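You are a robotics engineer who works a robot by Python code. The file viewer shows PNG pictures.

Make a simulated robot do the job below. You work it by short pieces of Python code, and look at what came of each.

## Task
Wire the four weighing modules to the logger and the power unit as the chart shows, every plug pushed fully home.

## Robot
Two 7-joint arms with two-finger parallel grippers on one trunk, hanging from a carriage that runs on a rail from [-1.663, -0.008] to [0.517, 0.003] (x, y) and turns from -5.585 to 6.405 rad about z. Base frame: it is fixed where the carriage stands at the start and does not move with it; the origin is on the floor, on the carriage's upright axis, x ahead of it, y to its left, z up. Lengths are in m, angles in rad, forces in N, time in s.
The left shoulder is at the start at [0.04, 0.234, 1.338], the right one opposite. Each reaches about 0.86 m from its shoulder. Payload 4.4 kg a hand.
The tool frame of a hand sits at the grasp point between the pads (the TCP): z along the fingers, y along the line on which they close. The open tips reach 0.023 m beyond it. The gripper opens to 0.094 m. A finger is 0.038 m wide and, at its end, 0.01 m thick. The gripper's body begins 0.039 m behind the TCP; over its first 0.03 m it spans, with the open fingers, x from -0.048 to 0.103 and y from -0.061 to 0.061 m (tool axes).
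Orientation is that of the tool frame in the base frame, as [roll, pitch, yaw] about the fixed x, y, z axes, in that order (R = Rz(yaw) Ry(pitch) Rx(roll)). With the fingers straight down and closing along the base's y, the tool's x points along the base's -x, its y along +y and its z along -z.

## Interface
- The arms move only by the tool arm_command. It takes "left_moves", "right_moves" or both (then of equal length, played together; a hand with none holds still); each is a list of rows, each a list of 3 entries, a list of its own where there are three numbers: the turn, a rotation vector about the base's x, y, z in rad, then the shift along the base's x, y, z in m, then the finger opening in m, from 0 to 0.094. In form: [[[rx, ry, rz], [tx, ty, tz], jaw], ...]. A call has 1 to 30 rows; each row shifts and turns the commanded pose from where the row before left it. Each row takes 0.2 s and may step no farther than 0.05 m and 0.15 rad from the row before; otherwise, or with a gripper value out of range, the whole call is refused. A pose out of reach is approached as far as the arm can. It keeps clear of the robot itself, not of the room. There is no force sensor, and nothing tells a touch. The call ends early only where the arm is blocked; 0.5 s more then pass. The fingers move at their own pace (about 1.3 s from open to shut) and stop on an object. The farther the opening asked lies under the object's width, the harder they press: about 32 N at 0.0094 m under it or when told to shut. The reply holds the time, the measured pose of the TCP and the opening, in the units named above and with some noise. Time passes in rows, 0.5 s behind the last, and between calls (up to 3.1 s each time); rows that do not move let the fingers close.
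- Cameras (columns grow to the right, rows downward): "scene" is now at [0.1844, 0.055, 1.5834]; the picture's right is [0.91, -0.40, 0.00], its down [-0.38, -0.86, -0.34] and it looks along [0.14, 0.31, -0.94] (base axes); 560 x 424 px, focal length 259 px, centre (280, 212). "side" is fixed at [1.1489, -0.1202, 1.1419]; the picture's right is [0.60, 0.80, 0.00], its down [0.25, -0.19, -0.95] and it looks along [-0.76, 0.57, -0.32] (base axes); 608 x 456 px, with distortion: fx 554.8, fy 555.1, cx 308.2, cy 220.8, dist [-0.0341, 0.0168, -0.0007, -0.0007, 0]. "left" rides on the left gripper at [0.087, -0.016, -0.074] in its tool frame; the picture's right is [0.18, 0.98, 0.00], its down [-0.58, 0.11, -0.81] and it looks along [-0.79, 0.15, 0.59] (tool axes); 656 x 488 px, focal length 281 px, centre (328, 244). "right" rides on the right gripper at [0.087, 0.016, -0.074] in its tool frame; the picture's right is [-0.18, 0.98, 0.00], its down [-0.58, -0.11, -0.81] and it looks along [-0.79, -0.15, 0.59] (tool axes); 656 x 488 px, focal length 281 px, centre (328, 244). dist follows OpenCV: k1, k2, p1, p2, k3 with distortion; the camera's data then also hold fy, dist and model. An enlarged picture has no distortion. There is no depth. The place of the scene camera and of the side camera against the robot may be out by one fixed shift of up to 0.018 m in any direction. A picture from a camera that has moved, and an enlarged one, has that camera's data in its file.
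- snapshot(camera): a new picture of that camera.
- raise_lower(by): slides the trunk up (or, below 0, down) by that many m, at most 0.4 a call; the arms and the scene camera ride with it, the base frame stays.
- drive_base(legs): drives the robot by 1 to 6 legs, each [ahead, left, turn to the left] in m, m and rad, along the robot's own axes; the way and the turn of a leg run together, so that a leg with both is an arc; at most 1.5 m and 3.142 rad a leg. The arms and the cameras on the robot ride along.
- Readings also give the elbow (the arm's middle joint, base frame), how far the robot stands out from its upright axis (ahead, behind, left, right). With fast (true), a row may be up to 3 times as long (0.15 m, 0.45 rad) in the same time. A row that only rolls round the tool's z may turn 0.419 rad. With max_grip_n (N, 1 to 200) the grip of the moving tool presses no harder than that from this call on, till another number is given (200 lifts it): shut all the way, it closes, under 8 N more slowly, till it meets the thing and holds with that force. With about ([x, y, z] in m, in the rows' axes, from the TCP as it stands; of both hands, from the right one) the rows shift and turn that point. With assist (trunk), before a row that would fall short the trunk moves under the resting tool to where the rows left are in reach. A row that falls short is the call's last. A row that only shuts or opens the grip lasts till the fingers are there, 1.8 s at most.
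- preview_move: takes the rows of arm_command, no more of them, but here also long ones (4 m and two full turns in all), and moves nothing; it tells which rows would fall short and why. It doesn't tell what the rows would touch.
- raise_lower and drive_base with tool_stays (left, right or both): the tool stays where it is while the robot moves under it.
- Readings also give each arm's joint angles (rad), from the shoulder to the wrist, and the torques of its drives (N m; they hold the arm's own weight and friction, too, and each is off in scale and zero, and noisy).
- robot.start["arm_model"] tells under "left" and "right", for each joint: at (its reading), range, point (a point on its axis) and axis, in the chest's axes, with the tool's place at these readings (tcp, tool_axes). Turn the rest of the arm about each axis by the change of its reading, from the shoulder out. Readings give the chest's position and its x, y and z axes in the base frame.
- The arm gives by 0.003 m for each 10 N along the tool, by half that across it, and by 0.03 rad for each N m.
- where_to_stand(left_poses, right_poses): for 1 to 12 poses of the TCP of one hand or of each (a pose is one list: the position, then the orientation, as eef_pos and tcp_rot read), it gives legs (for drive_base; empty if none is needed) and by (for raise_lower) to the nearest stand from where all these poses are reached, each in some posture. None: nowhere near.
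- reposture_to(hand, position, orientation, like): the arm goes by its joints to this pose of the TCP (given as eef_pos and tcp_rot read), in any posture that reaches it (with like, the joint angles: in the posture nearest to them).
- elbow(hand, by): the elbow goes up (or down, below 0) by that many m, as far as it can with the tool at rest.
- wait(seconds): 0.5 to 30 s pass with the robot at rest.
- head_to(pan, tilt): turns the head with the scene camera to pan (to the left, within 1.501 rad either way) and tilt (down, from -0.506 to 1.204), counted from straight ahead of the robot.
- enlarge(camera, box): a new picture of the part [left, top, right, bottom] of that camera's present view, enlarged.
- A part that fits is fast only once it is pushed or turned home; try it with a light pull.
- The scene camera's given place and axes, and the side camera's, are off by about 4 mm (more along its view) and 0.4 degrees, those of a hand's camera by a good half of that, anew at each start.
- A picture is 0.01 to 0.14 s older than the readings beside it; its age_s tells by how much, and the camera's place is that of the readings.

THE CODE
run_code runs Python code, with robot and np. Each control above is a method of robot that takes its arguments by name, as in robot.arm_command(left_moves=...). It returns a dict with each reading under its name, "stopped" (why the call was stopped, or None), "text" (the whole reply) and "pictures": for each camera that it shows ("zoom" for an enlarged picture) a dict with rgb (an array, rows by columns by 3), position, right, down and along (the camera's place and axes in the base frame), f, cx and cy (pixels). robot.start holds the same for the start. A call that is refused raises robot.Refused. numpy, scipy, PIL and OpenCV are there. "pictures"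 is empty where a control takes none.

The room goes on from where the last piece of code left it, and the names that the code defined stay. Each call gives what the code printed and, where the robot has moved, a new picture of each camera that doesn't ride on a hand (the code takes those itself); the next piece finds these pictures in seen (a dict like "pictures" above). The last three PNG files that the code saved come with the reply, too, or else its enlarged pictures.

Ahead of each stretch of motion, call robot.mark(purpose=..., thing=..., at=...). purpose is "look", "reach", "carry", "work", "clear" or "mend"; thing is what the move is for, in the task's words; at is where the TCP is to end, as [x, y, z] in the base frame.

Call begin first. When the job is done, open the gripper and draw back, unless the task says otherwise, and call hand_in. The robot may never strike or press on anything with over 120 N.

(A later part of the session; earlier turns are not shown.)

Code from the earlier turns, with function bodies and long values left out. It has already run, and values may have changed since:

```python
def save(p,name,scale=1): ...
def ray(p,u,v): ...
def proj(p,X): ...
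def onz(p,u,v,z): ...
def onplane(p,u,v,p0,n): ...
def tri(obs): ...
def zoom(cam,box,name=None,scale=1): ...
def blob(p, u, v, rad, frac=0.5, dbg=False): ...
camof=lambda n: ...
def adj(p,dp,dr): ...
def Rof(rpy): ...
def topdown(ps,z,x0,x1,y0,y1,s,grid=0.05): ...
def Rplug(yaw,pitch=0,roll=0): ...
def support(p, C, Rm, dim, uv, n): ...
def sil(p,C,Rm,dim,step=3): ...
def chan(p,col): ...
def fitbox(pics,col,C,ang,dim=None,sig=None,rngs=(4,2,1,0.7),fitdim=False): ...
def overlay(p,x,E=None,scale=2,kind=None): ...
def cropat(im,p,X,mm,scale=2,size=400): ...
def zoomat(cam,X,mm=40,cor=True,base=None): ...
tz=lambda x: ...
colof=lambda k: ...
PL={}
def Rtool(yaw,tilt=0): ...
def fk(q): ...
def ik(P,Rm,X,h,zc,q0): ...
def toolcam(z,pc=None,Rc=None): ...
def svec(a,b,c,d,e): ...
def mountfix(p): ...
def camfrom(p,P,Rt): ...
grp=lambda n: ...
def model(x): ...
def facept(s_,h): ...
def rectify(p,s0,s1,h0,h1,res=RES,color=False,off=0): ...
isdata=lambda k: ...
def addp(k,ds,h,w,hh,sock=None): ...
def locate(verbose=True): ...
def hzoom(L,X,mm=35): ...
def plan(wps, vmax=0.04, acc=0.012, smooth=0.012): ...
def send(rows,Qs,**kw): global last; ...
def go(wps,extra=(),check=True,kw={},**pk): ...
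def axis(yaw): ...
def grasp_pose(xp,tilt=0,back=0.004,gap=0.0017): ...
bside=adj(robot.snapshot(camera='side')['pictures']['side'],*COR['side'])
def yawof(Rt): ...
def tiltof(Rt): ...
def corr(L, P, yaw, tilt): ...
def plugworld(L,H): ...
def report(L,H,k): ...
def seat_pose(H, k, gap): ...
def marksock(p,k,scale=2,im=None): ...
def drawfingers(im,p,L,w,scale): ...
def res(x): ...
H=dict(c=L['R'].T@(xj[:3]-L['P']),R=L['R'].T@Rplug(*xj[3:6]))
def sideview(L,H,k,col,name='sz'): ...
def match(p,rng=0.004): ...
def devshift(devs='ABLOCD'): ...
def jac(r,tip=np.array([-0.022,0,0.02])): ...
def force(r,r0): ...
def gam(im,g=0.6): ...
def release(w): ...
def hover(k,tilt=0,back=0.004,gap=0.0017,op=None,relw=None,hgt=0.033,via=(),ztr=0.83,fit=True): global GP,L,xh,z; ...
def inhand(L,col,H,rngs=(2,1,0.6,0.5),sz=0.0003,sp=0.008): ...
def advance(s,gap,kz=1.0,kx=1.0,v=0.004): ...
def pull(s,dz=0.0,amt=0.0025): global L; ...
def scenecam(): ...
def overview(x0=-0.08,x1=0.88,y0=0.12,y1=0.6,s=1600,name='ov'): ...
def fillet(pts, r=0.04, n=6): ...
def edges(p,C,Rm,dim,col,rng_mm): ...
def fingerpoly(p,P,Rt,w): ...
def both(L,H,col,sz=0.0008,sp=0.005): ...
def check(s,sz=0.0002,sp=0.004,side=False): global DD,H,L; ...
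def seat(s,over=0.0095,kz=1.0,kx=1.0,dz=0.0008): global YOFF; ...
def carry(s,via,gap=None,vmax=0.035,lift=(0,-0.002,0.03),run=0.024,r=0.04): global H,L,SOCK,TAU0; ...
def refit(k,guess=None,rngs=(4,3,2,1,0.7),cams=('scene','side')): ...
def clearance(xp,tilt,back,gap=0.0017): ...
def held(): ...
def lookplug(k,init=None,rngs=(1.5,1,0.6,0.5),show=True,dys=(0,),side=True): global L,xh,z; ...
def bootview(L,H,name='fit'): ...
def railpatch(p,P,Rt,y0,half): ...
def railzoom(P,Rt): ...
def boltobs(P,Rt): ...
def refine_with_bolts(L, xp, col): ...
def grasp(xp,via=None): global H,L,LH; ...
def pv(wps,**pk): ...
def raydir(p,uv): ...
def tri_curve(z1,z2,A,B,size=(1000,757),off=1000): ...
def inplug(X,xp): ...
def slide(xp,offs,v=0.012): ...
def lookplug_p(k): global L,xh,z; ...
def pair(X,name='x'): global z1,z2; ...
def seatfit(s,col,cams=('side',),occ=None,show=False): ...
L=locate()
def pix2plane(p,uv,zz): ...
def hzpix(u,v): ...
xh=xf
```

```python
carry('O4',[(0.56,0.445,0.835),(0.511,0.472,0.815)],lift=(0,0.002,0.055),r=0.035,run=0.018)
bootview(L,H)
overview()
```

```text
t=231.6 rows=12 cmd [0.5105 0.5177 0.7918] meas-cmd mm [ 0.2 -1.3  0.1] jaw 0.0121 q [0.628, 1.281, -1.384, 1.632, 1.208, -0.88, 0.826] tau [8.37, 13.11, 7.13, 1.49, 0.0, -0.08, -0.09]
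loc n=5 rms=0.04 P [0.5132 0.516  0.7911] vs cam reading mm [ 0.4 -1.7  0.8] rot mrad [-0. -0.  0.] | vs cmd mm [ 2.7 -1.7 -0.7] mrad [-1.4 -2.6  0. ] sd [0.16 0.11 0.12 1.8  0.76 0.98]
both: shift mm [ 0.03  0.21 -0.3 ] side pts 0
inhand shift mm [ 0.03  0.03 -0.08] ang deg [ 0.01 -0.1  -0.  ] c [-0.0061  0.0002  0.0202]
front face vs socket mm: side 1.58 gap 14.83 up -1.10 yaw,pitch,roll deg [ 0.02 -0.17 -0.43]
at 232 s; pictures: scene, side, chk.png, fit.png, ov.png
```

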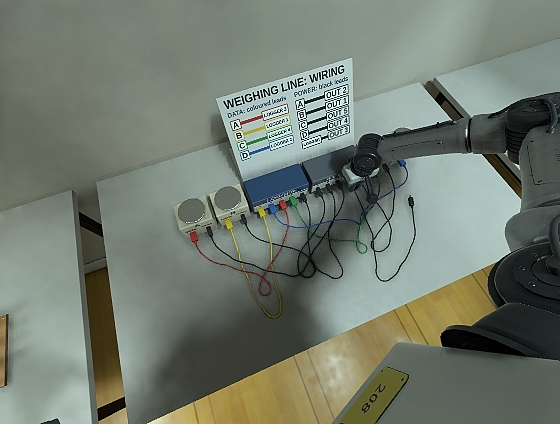

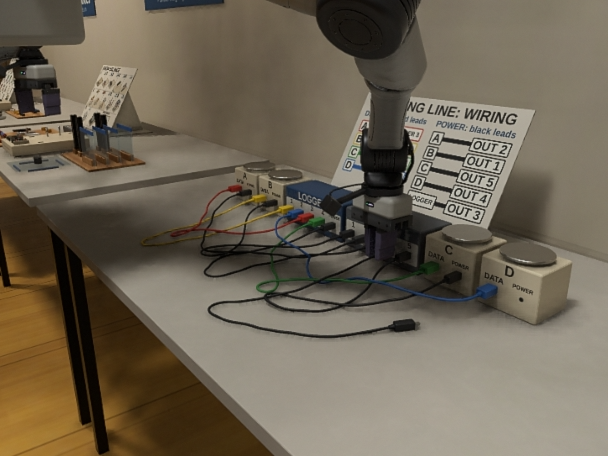

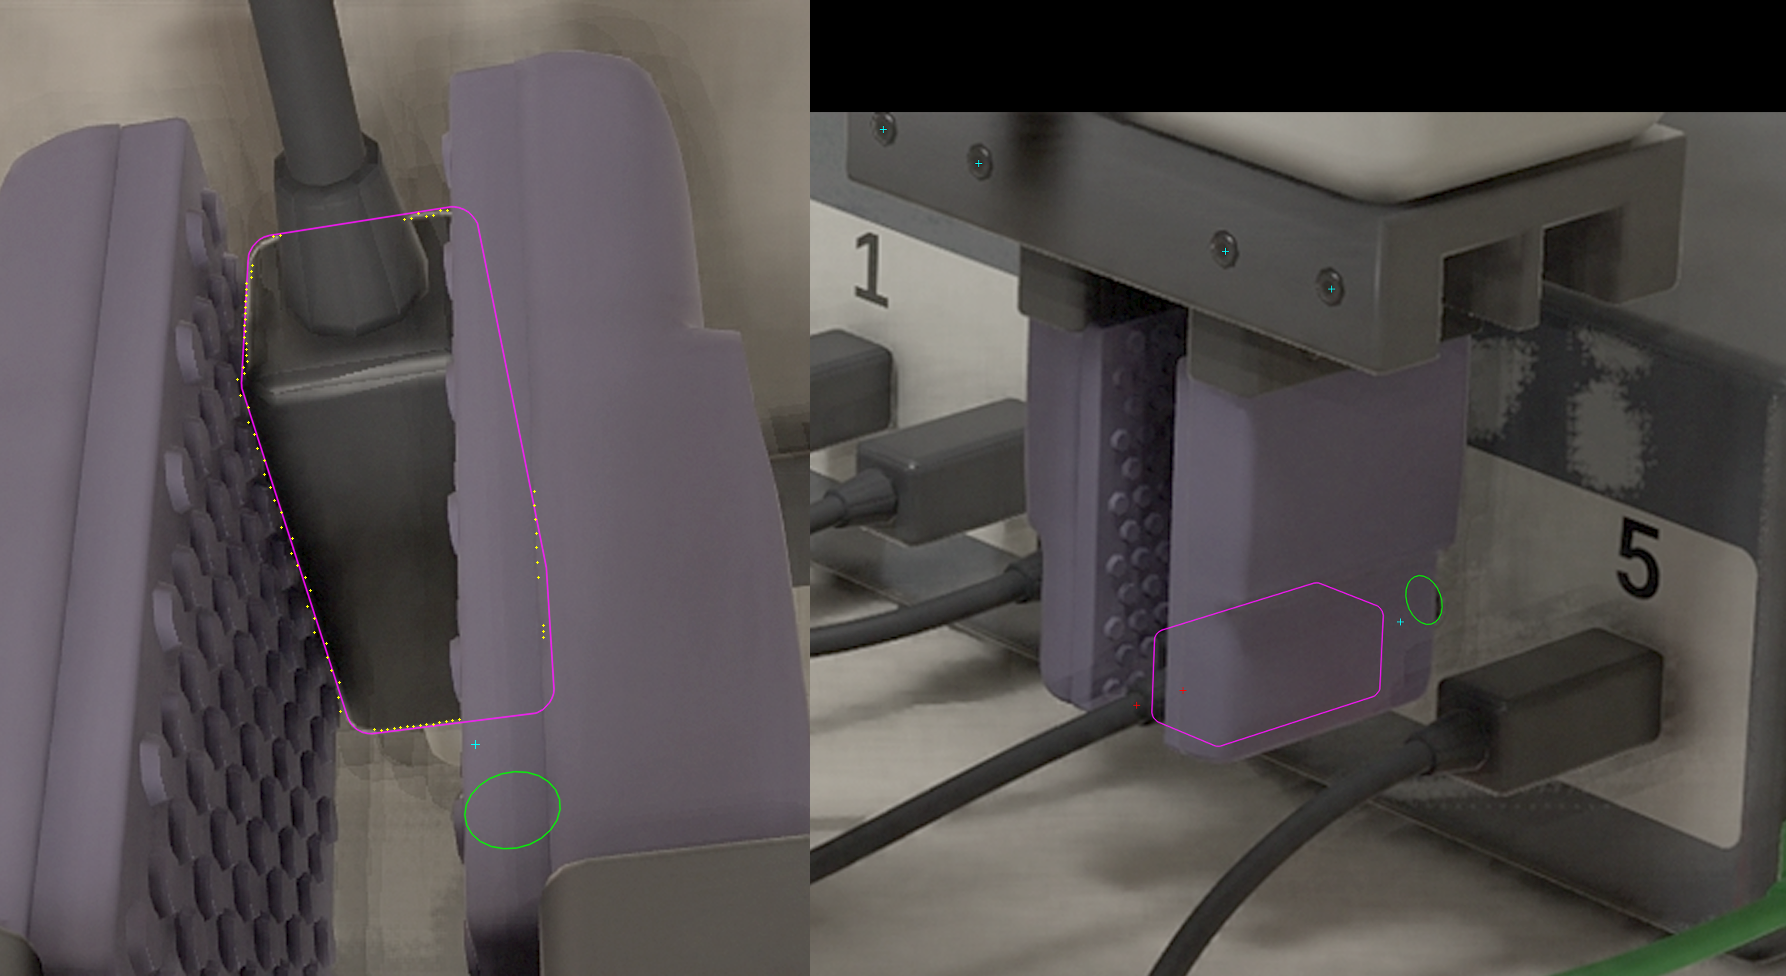

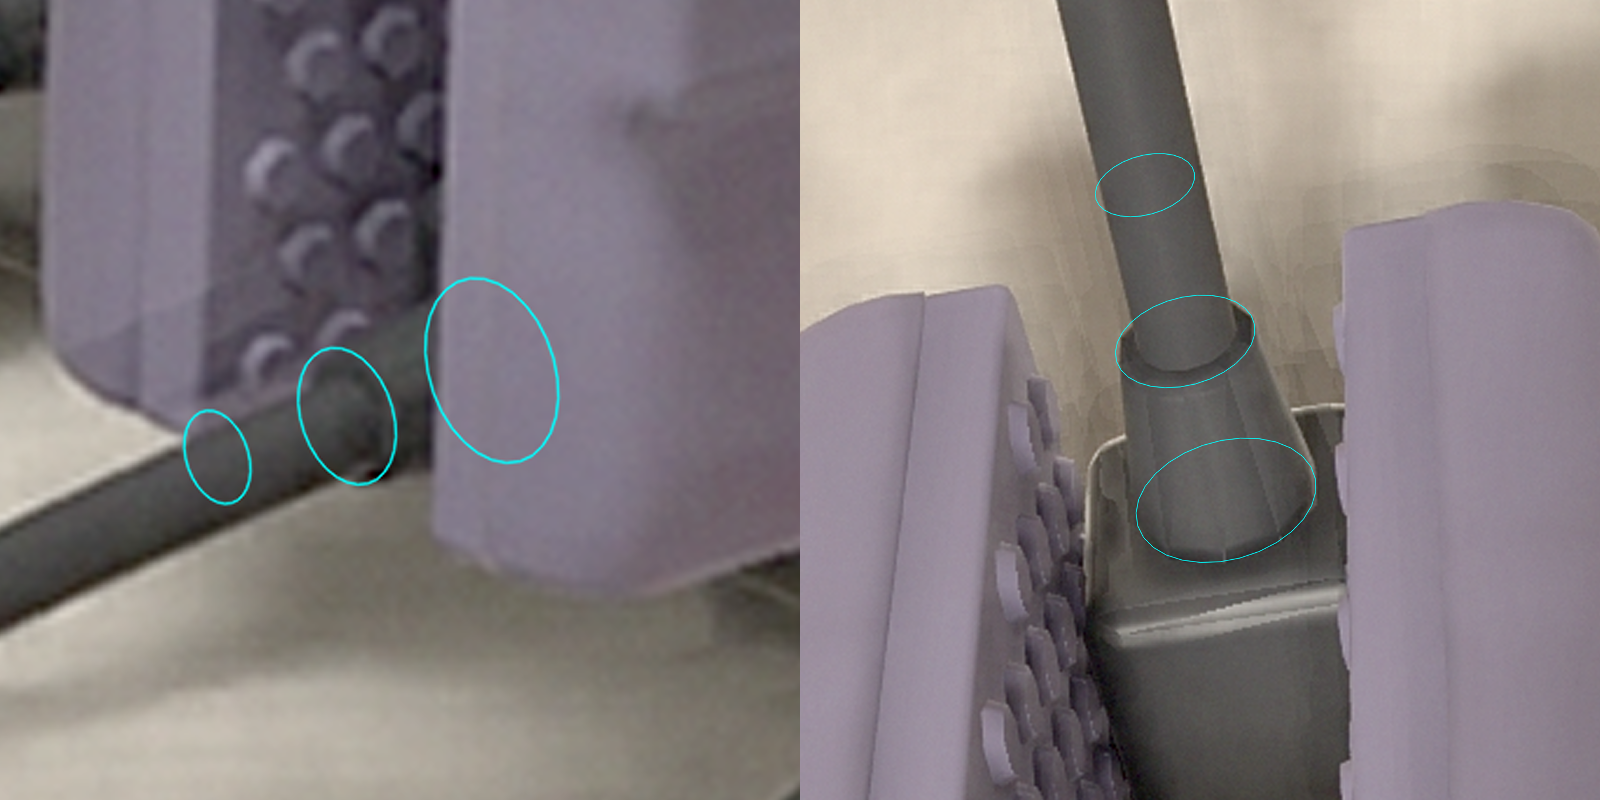

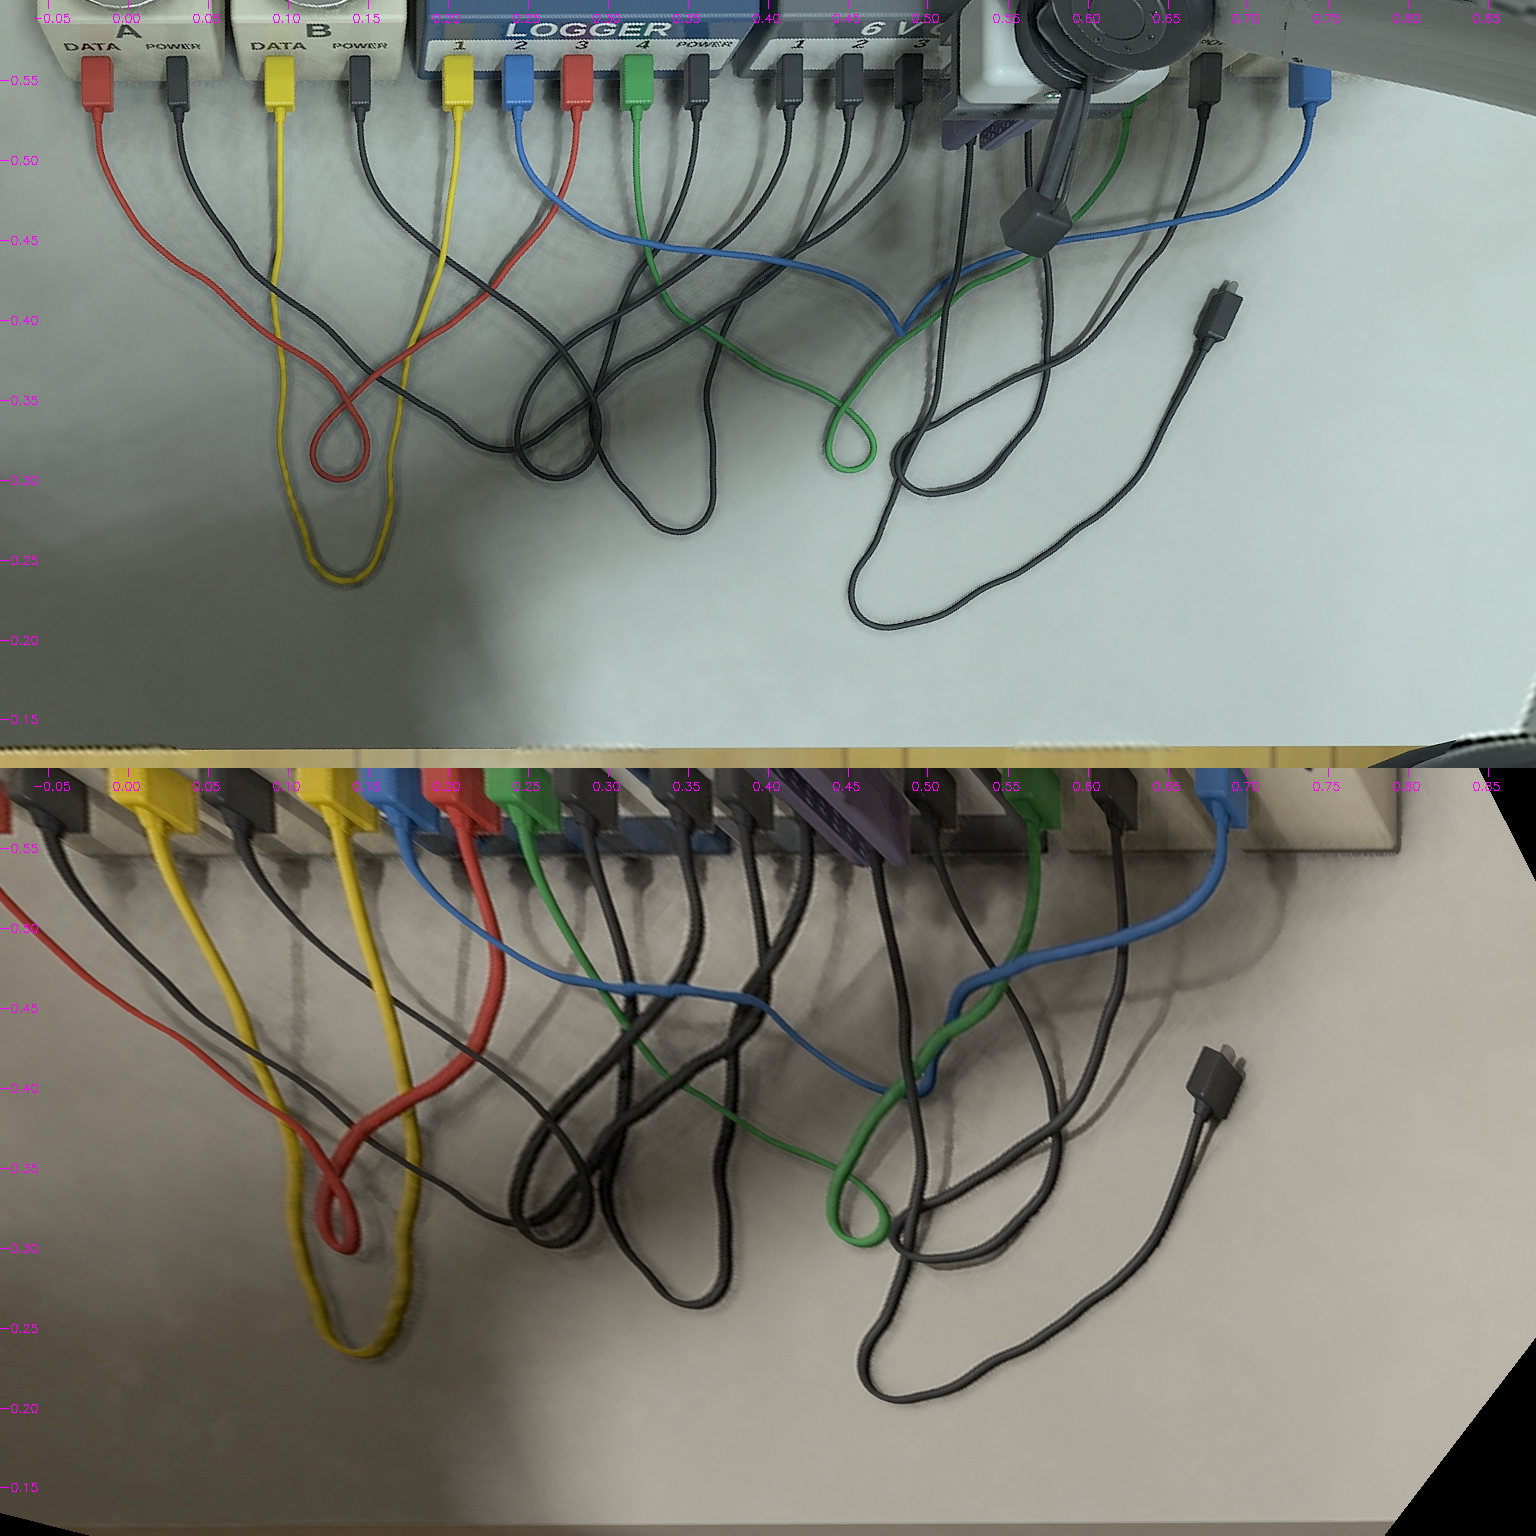

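```python
robot.mark(purpose='work',thing='black power plug into OUT 4',at=seat_pose(H,'O4',0)[0].tolist())
advance('O4',0.012,kx=0.75,kz=0.65); check('O4',side=True)
```

```text
t=232.2 rows=1 cmd [0.5093 0.5205 0.7925] meas-cmd mm [ 2.5 -1.4  0.4] jaw 0.0121 q [0.632, 1.278, -1.381, 1.625, 1.213, -0.885, 0.819] tau [8.84, 13.39, 7.46, 1.66, 0.18, -0.04, -0.14]
loc n=10 rms=0.04 P [0.5125 0.5187 0.7917] vs cam reading mm [ 1.5 -2.   1. ] rot mrad [-0.2  0.2  1.2] | vs cmd mm [ 3.1 -1.8 -0.8] mrad [ 0.3 -3.3 -0.7] sd [0.09 0.09 0.09 1.77 0.61 0.8 ]
both: shift mm [ 0.03  0.35 -0.41] side pts 3
inhand shift mm [ 0.01  0.03 -0.07] ang deg [ 0.02 -0.08 -0.  ] c [-0.0061  0.0002  0.0203]
front face vs socket mm: side 0.81 gap 12.05 up -0.60 yaw,pitch,roll deg [-0.01 -0.17 -0.47]
at 232 s; pictures: scene, side, chk.png
```

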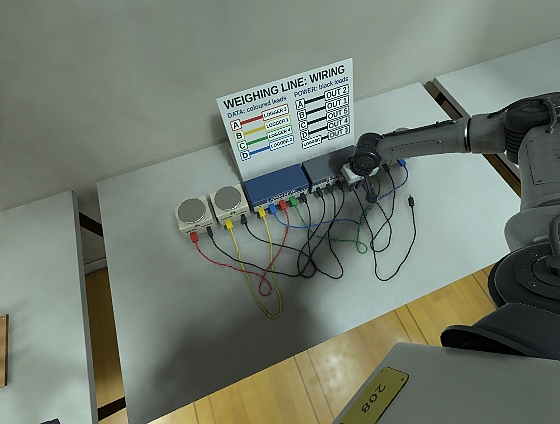

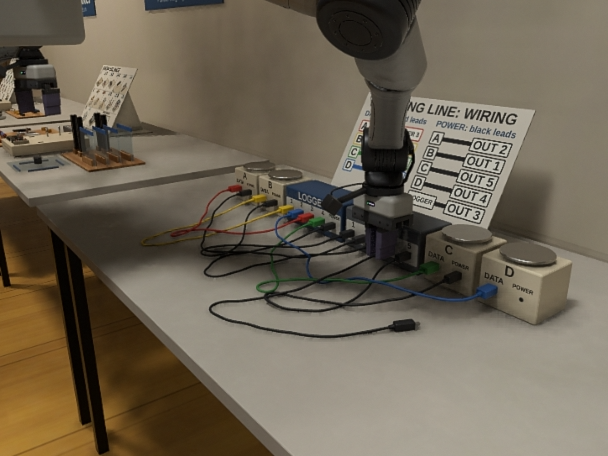

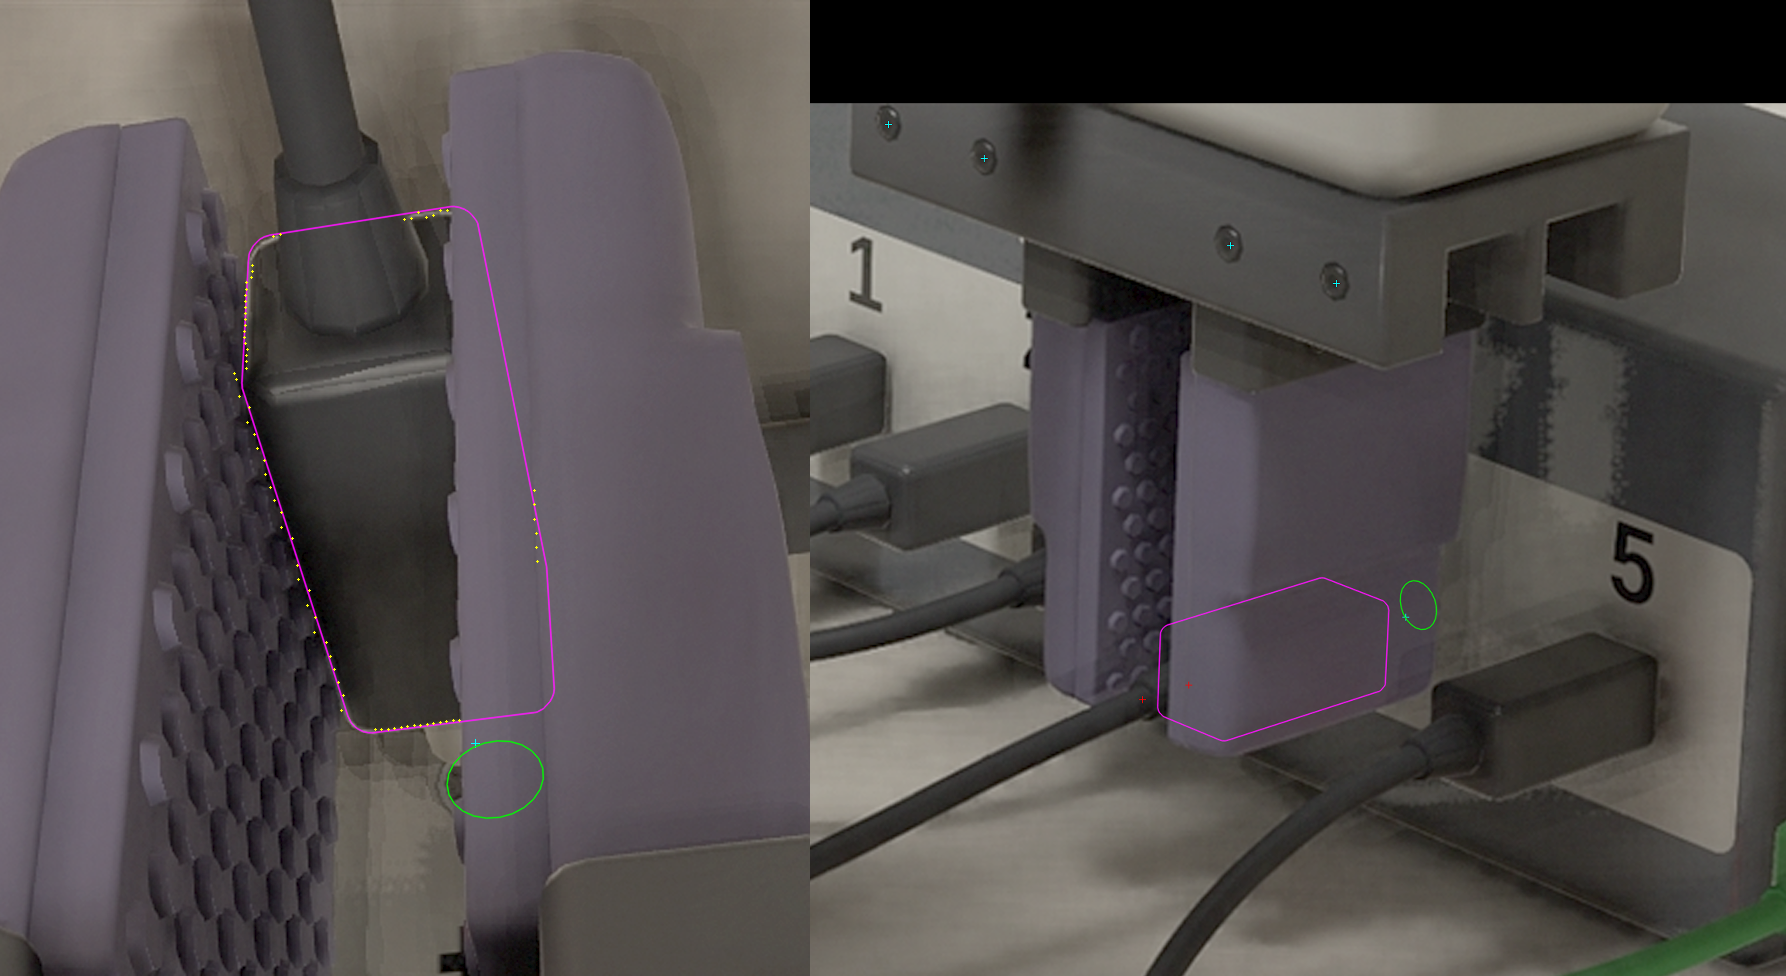

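```python
ok=seat('O4',kz=0.8,kx=0.95)
print(ok)
im=refit('K5b',guess=(0.684,0.405,-27)); save(im,'fit')
```

```text
t=233.4 rows=5 cmd [0.5085 0.5421 0.7938] meas-cmd mm [ 1.1 -9.8 -0.1] jaw 0.012 q [0.654, 1.251, -1.367, 1.573, 1.248, -0.918, 0.768] tau [13.63, 12.59, 11.78, -3.05, -1.74, 1.93, -0.13]
force N [ 1.  17.8 -8.1] resid [-0.07 -0.43  0.36 -0.37  0.05 -0.08 -0.06]
loc n=9 rms=0.03 P [0.5115 0.531  0.7926] vs cam reading mm [ 1.5 -0.8  1. ] rot mrad [-0.   0.2 -0.1] | vs cmd mm [  3.  -11.1  -1.2] mrad [-11.4  -4.7   1.3] sd [0.1  0.08 0.08 1.77 0.76 0.92]
inhand shift mm [-0.02 -0.   -0.02] ang deg [ 0.02 -0.04 -0.01] c [-0.0061  0.0002  0.0203]
front face vs socket mm: side -0.18 gap -0.04 up 0.05 yaw,pitch,roll deg [ 0.12 -0.87 -0.55]
t=234.3 rows=3 cmd [0.5085 0.5286 0.793 ] meas-cmd mm [1.  3.3 0.3] jaw 0.012 q [0.639, 1.26, -1.368, 1.595, 1.222, -0.897, 0.798] tau [7.0, 13.61, 6.03, 4.34, 0.95, -0.85, -0.09]
force N [-1.5 -9.   7.7] resid [-0.12  0.28 -0.08  0.08  0.01  0.06  0.03]
loc n=9 rms=0.03 P [0.5114 0.5306 0.7923] vs cam reading mm [ 2.  -1.5  1.4] rot mrad [ 0.  -0.3 -0.7] | vs cmd mm [ 2.9  2.  -0.7] mrad [ 4.3 -4.  -0.4] sd [0.1  0.09 0.08 1.77 0.75 0.93]
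inhand shift mm [-0.    0.05 -0.02] ang deg [ 0.02 -0.04 -0.01] c [-0.0062  0.0002  0.0203]
front face vs socket mm: side -0.17 gap -0.03 up 0.03 yaw,pitch,roll deg [ 0.04 -0.01 -0.52]
moved under pull mm 0.01
True
K5b [0.6834 0.4066 0.7455] [-25.8   0.   -0. ] 35
at 234 s; pictures: scene, side, chk.png, fit.png
```

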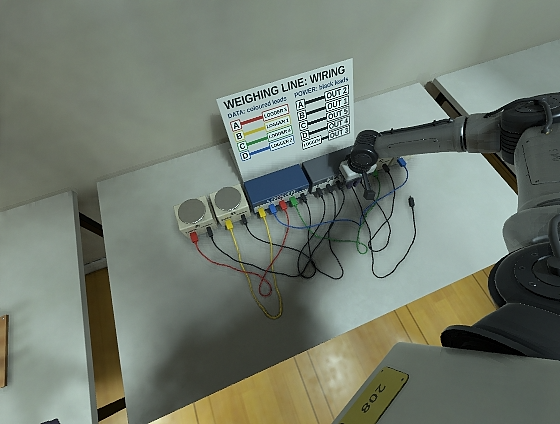

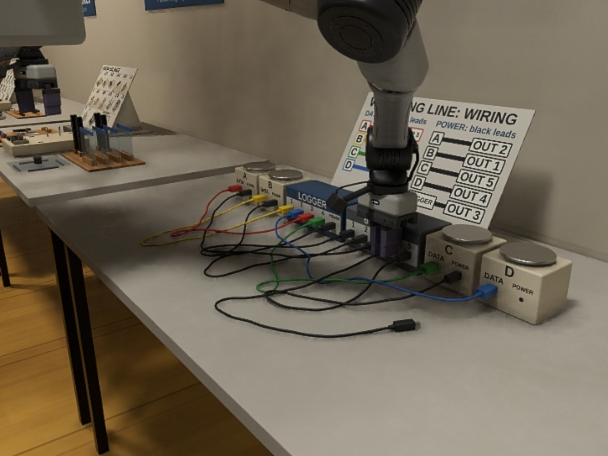

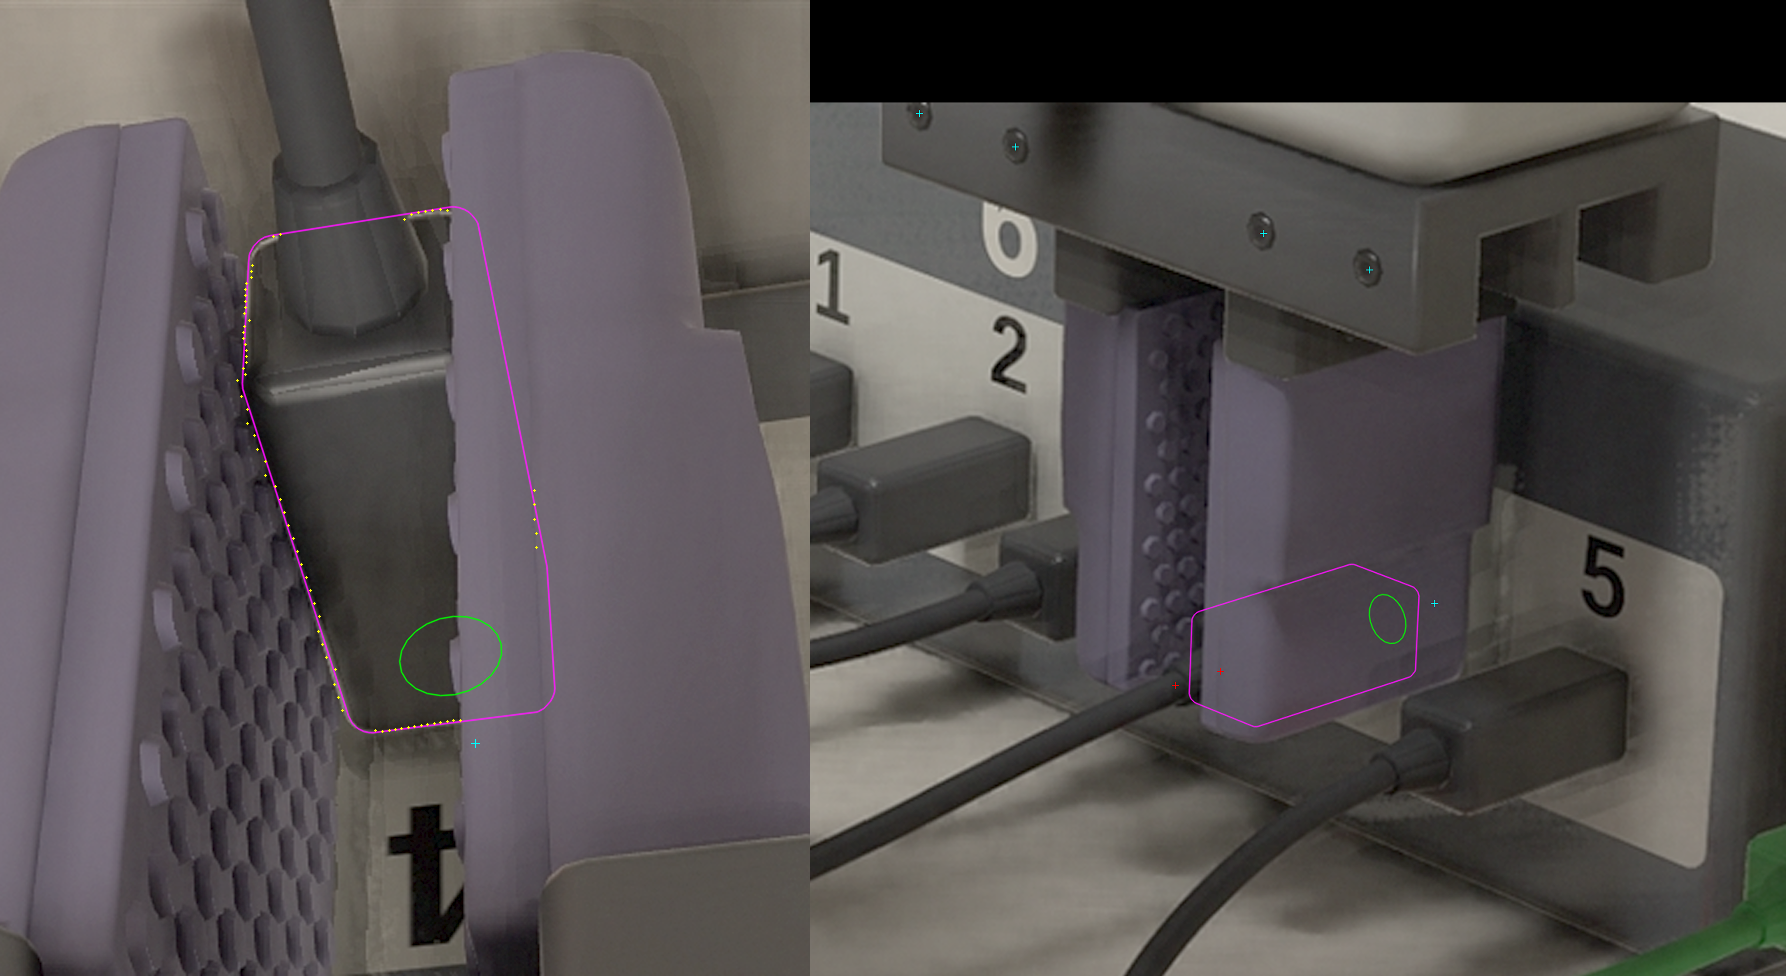

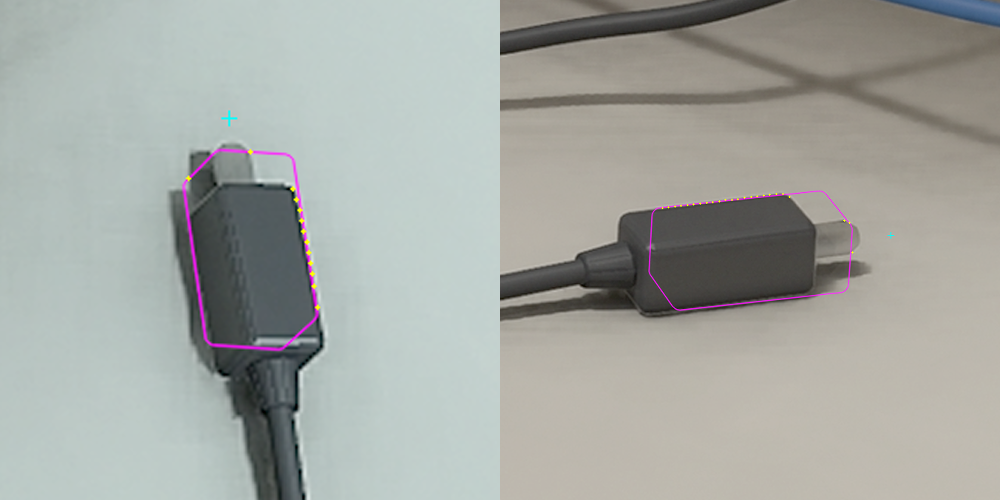

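```python
im=refit('K5b',guess=(0.6809,0.4012,-26),rngs=(2,1.5,1,0.7)); save(im,'fit')
hover('K5b',back=0.008,gap=0.0025,relw=0.020)
```

```text
K5b [0.6808 0.4013 0.7456] [-26.2  -0.   -0.1] 58
t=235.4 rows=1 cmd [0.5085 0.5286 0.793 ] meas-cmd mm [ 1.7 -2.9  0.6] jaw 0.0197 q [0.637, 1.264, -1.368, 1.6, 1.229, -0.897, 0.796] tau [9.16, 13.77, 7.41, 1.58, 0.18, -0.02, -0.14]
t=238.5 rows=10 cmd [0.6742 0.3909 0.7977] meas-cmd mm [ 0.6 -1.3 -0.7] jaw 0.0197 q [0.361, 1.6, -1.52, 1.693, 1.361, -0.419, 1.059] tau [3.34, 18.22, 4.42, 0.39, 0.07, -0.18, -0.14]
loc n=2 rms=0.06 P [0.6759 0.39   0.7957] vs cam reading mm [-0.4 -1.7 -0.8] rot mrad [-0.6 -0.1  0.7] | vs cmd mm [ 1.7 -0.9 -2. ] mrad [ 1.6  1.4 -3.7] sd [0.31 1.09 0.49 1.76 1.77 1.75]
K5b fit [0.6805 0.4021 0.7454] yaw -25.7 inl 57 moved mm [-0.4  0.8 -0.2]
at 238 s; pictures: scene, side, fit.png, hz.png
```

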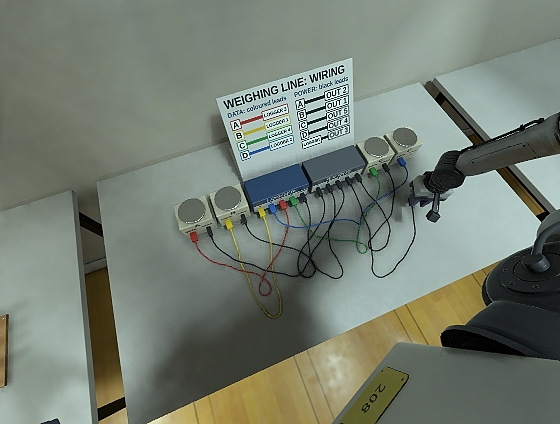

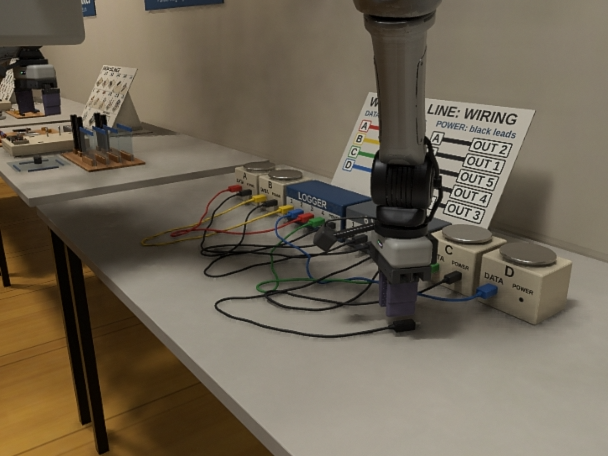

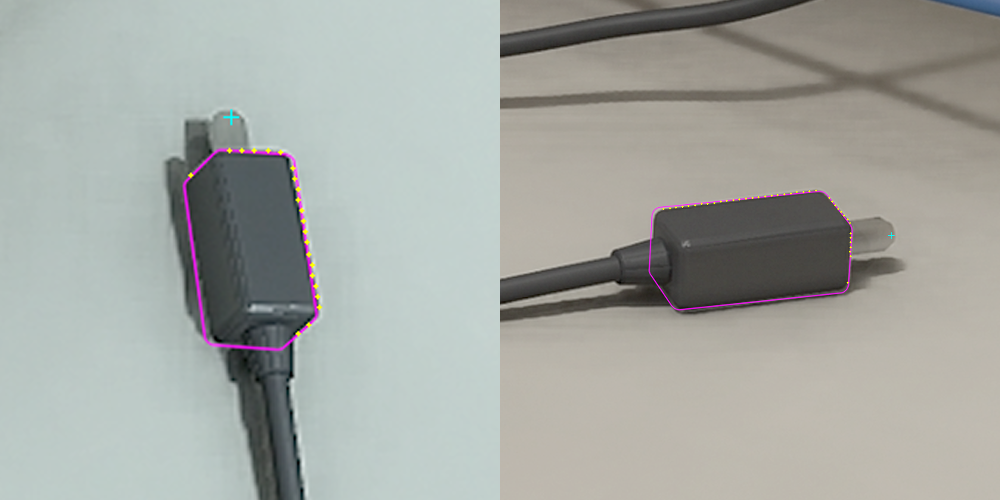

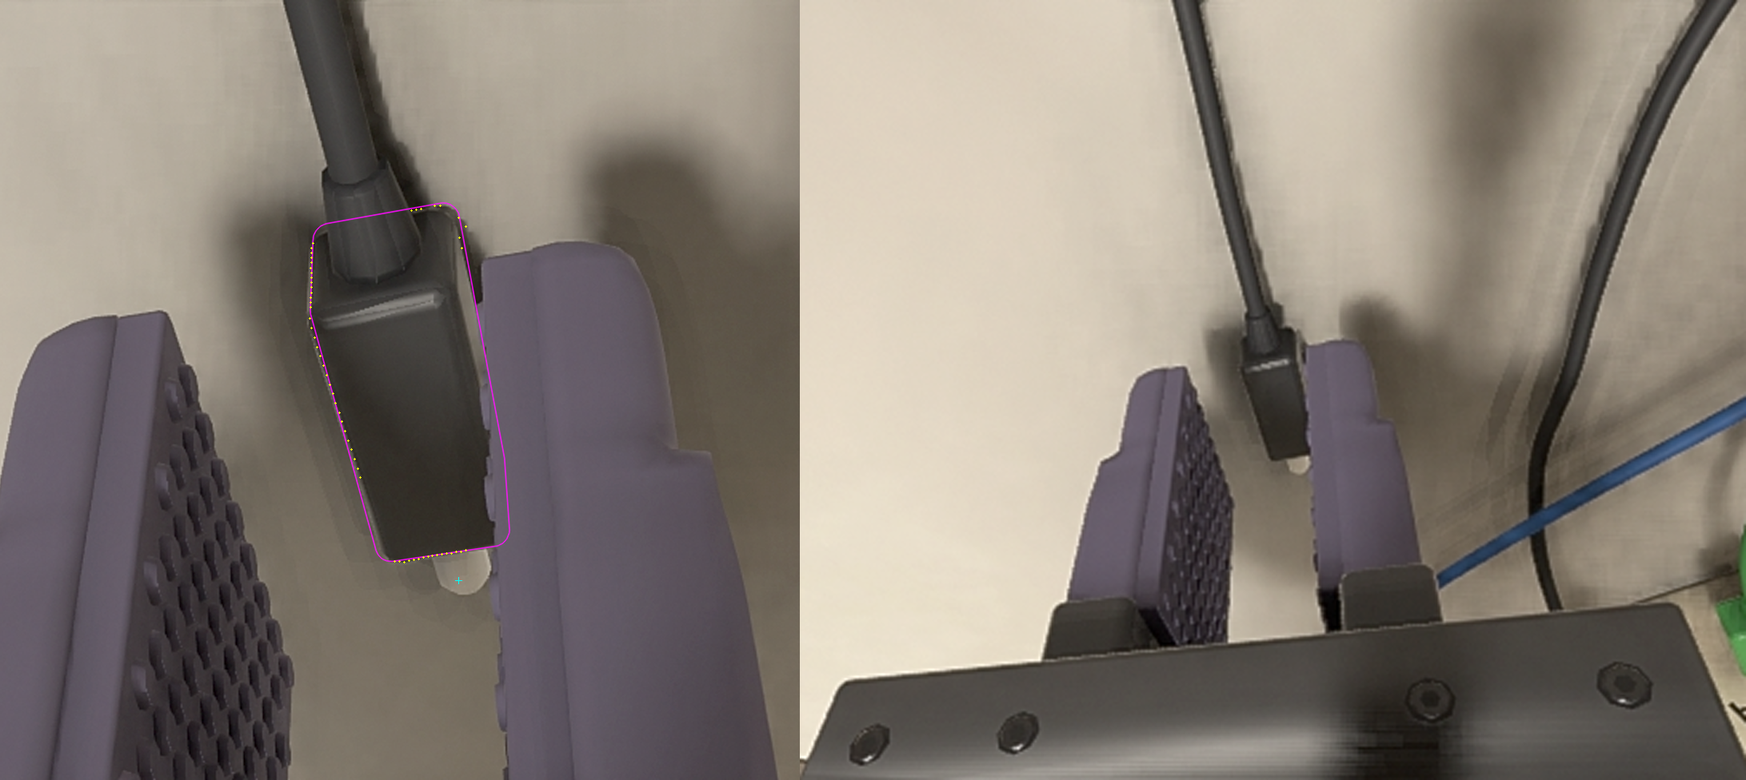

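```python
zs_=zoomat('side',xh[:3],base=bside)
for p0 in (0,0.04):
    xf,E=fitbox([zs_],'k',PL['K5b'][:3]+[0,0,p0*0.015],PL['K5b'][3:6]+[0,p0,0],sig=[.0003,.0003,.001,.005,.06,.005],rngs=(1.2,0.8,0.5))
    print(xf[:3],np.degrees(xf[3:6]).round(2),[len(e) for _,_,e in E])
save(np.hstack([cropat(gam(overlay(zs_,xf,E)),zs_,xf[:3],28,size=900),cropat(gam(overlay(zs_,PL['K5b'],[])),zs_,xf[:3],28,size=900)]),'fit')
```

```text
[0.6807 0.4012 0.7454] [-26.16   1.04  -0.06] [25]
[0.6808 0.4012 0.7452] [-26.17   2.05  -0.07] [25]
at 238 s; pictures: fit.png
```

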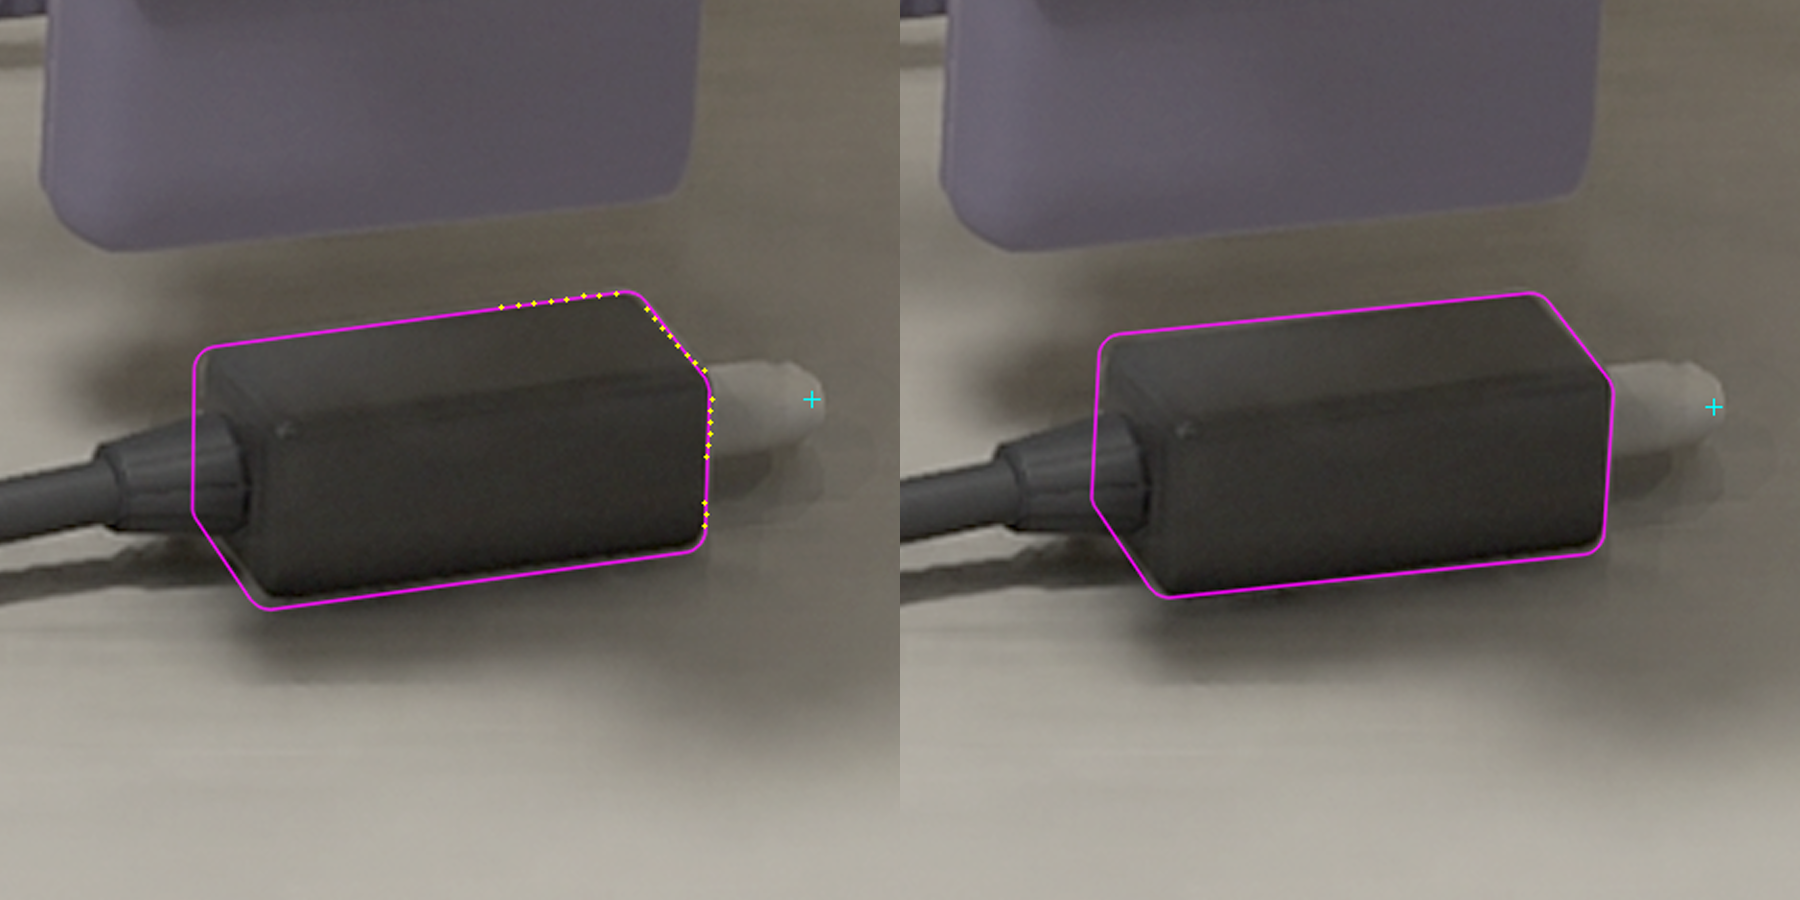

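```python
grasp(xh)
if held():
    carry('Dp',[(0.76,0.455,0.80)],lift=(0.006,0.006,0.032),r=0.035)
    bootview(L,H)
```

```text
t=240.4 rows=5 cmd [0.6735 0.3922 0.7661] meas-cmd mm [ 0.6 -1.4 -1.2] jaw 0.012 q [0.344, 1.522, -1.527, 1.607, 1.363, -0.394, 1.035] tau [2.96, 18.39, 4.32, 0.07, 0.06, -0.04, -0.11]
loc n=0 rms=0.00 P [0.677  0.3928 0.7655] vs cam reading mm [ 1.5 -0.5  1. ] rot mrad [0. 0. 0.] | vs cmd mm [ 3.4  0.7 -0.6] mrad [2.2 3.7 2. ] sd [0. 0. 0. 0. 0. 0.]
bolts [(0.75, 0.45, -1.05), (0.62, -1.8, -1.2)]
TCP z 0.7655 with bolts 0.7664 planned 0.765
inhand shift mm [ 0.13 -0.37  0.07] ang deg [ 0.03 -0.03  0.01] c [-0.0096  0.0002  0.021 ]
t=242.9 rows=10 cmd [0.7634 0.5152 0.7927] meas-cmd mm [ 1.3 -0.  -0.8] jaw 0.012 q [0.513, 1.386, -1.447, 1.033, 1.997, -0.7, -0.197] tau [5.48, 20.49, 4.96, -1.9, -0.06, 0.01, -0.11]
loc n=2 rms=0.03 P [0.7653 0.5152 0.7915] vs cam reading mm [ 1.3 -1.3  0.8] rot mrad [-0.   0.   0.2] | vs cmd mm [ 1.9 -0.1 -1.2] mrad [ 6.9 -0.1 -0.8] sd [0.58 0.79 0.53 1.8  1.76 1.77]
both: shift mm [0.07 1.02 0.85] side pts 4
inhand shift mm [0.08 0.18 0.09] ang deg [ 0.02 -0.03  0.02] c [-0.0097  0.0001  0.0209]
front face vs socket mm: side 0.65 gap 12.85 up -1.23 yaw,pitch,roll deg [-0.02  0.37 -0.23]
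at 243 s; pictures: scene, side, hz.png, chk.png, fit.png
```

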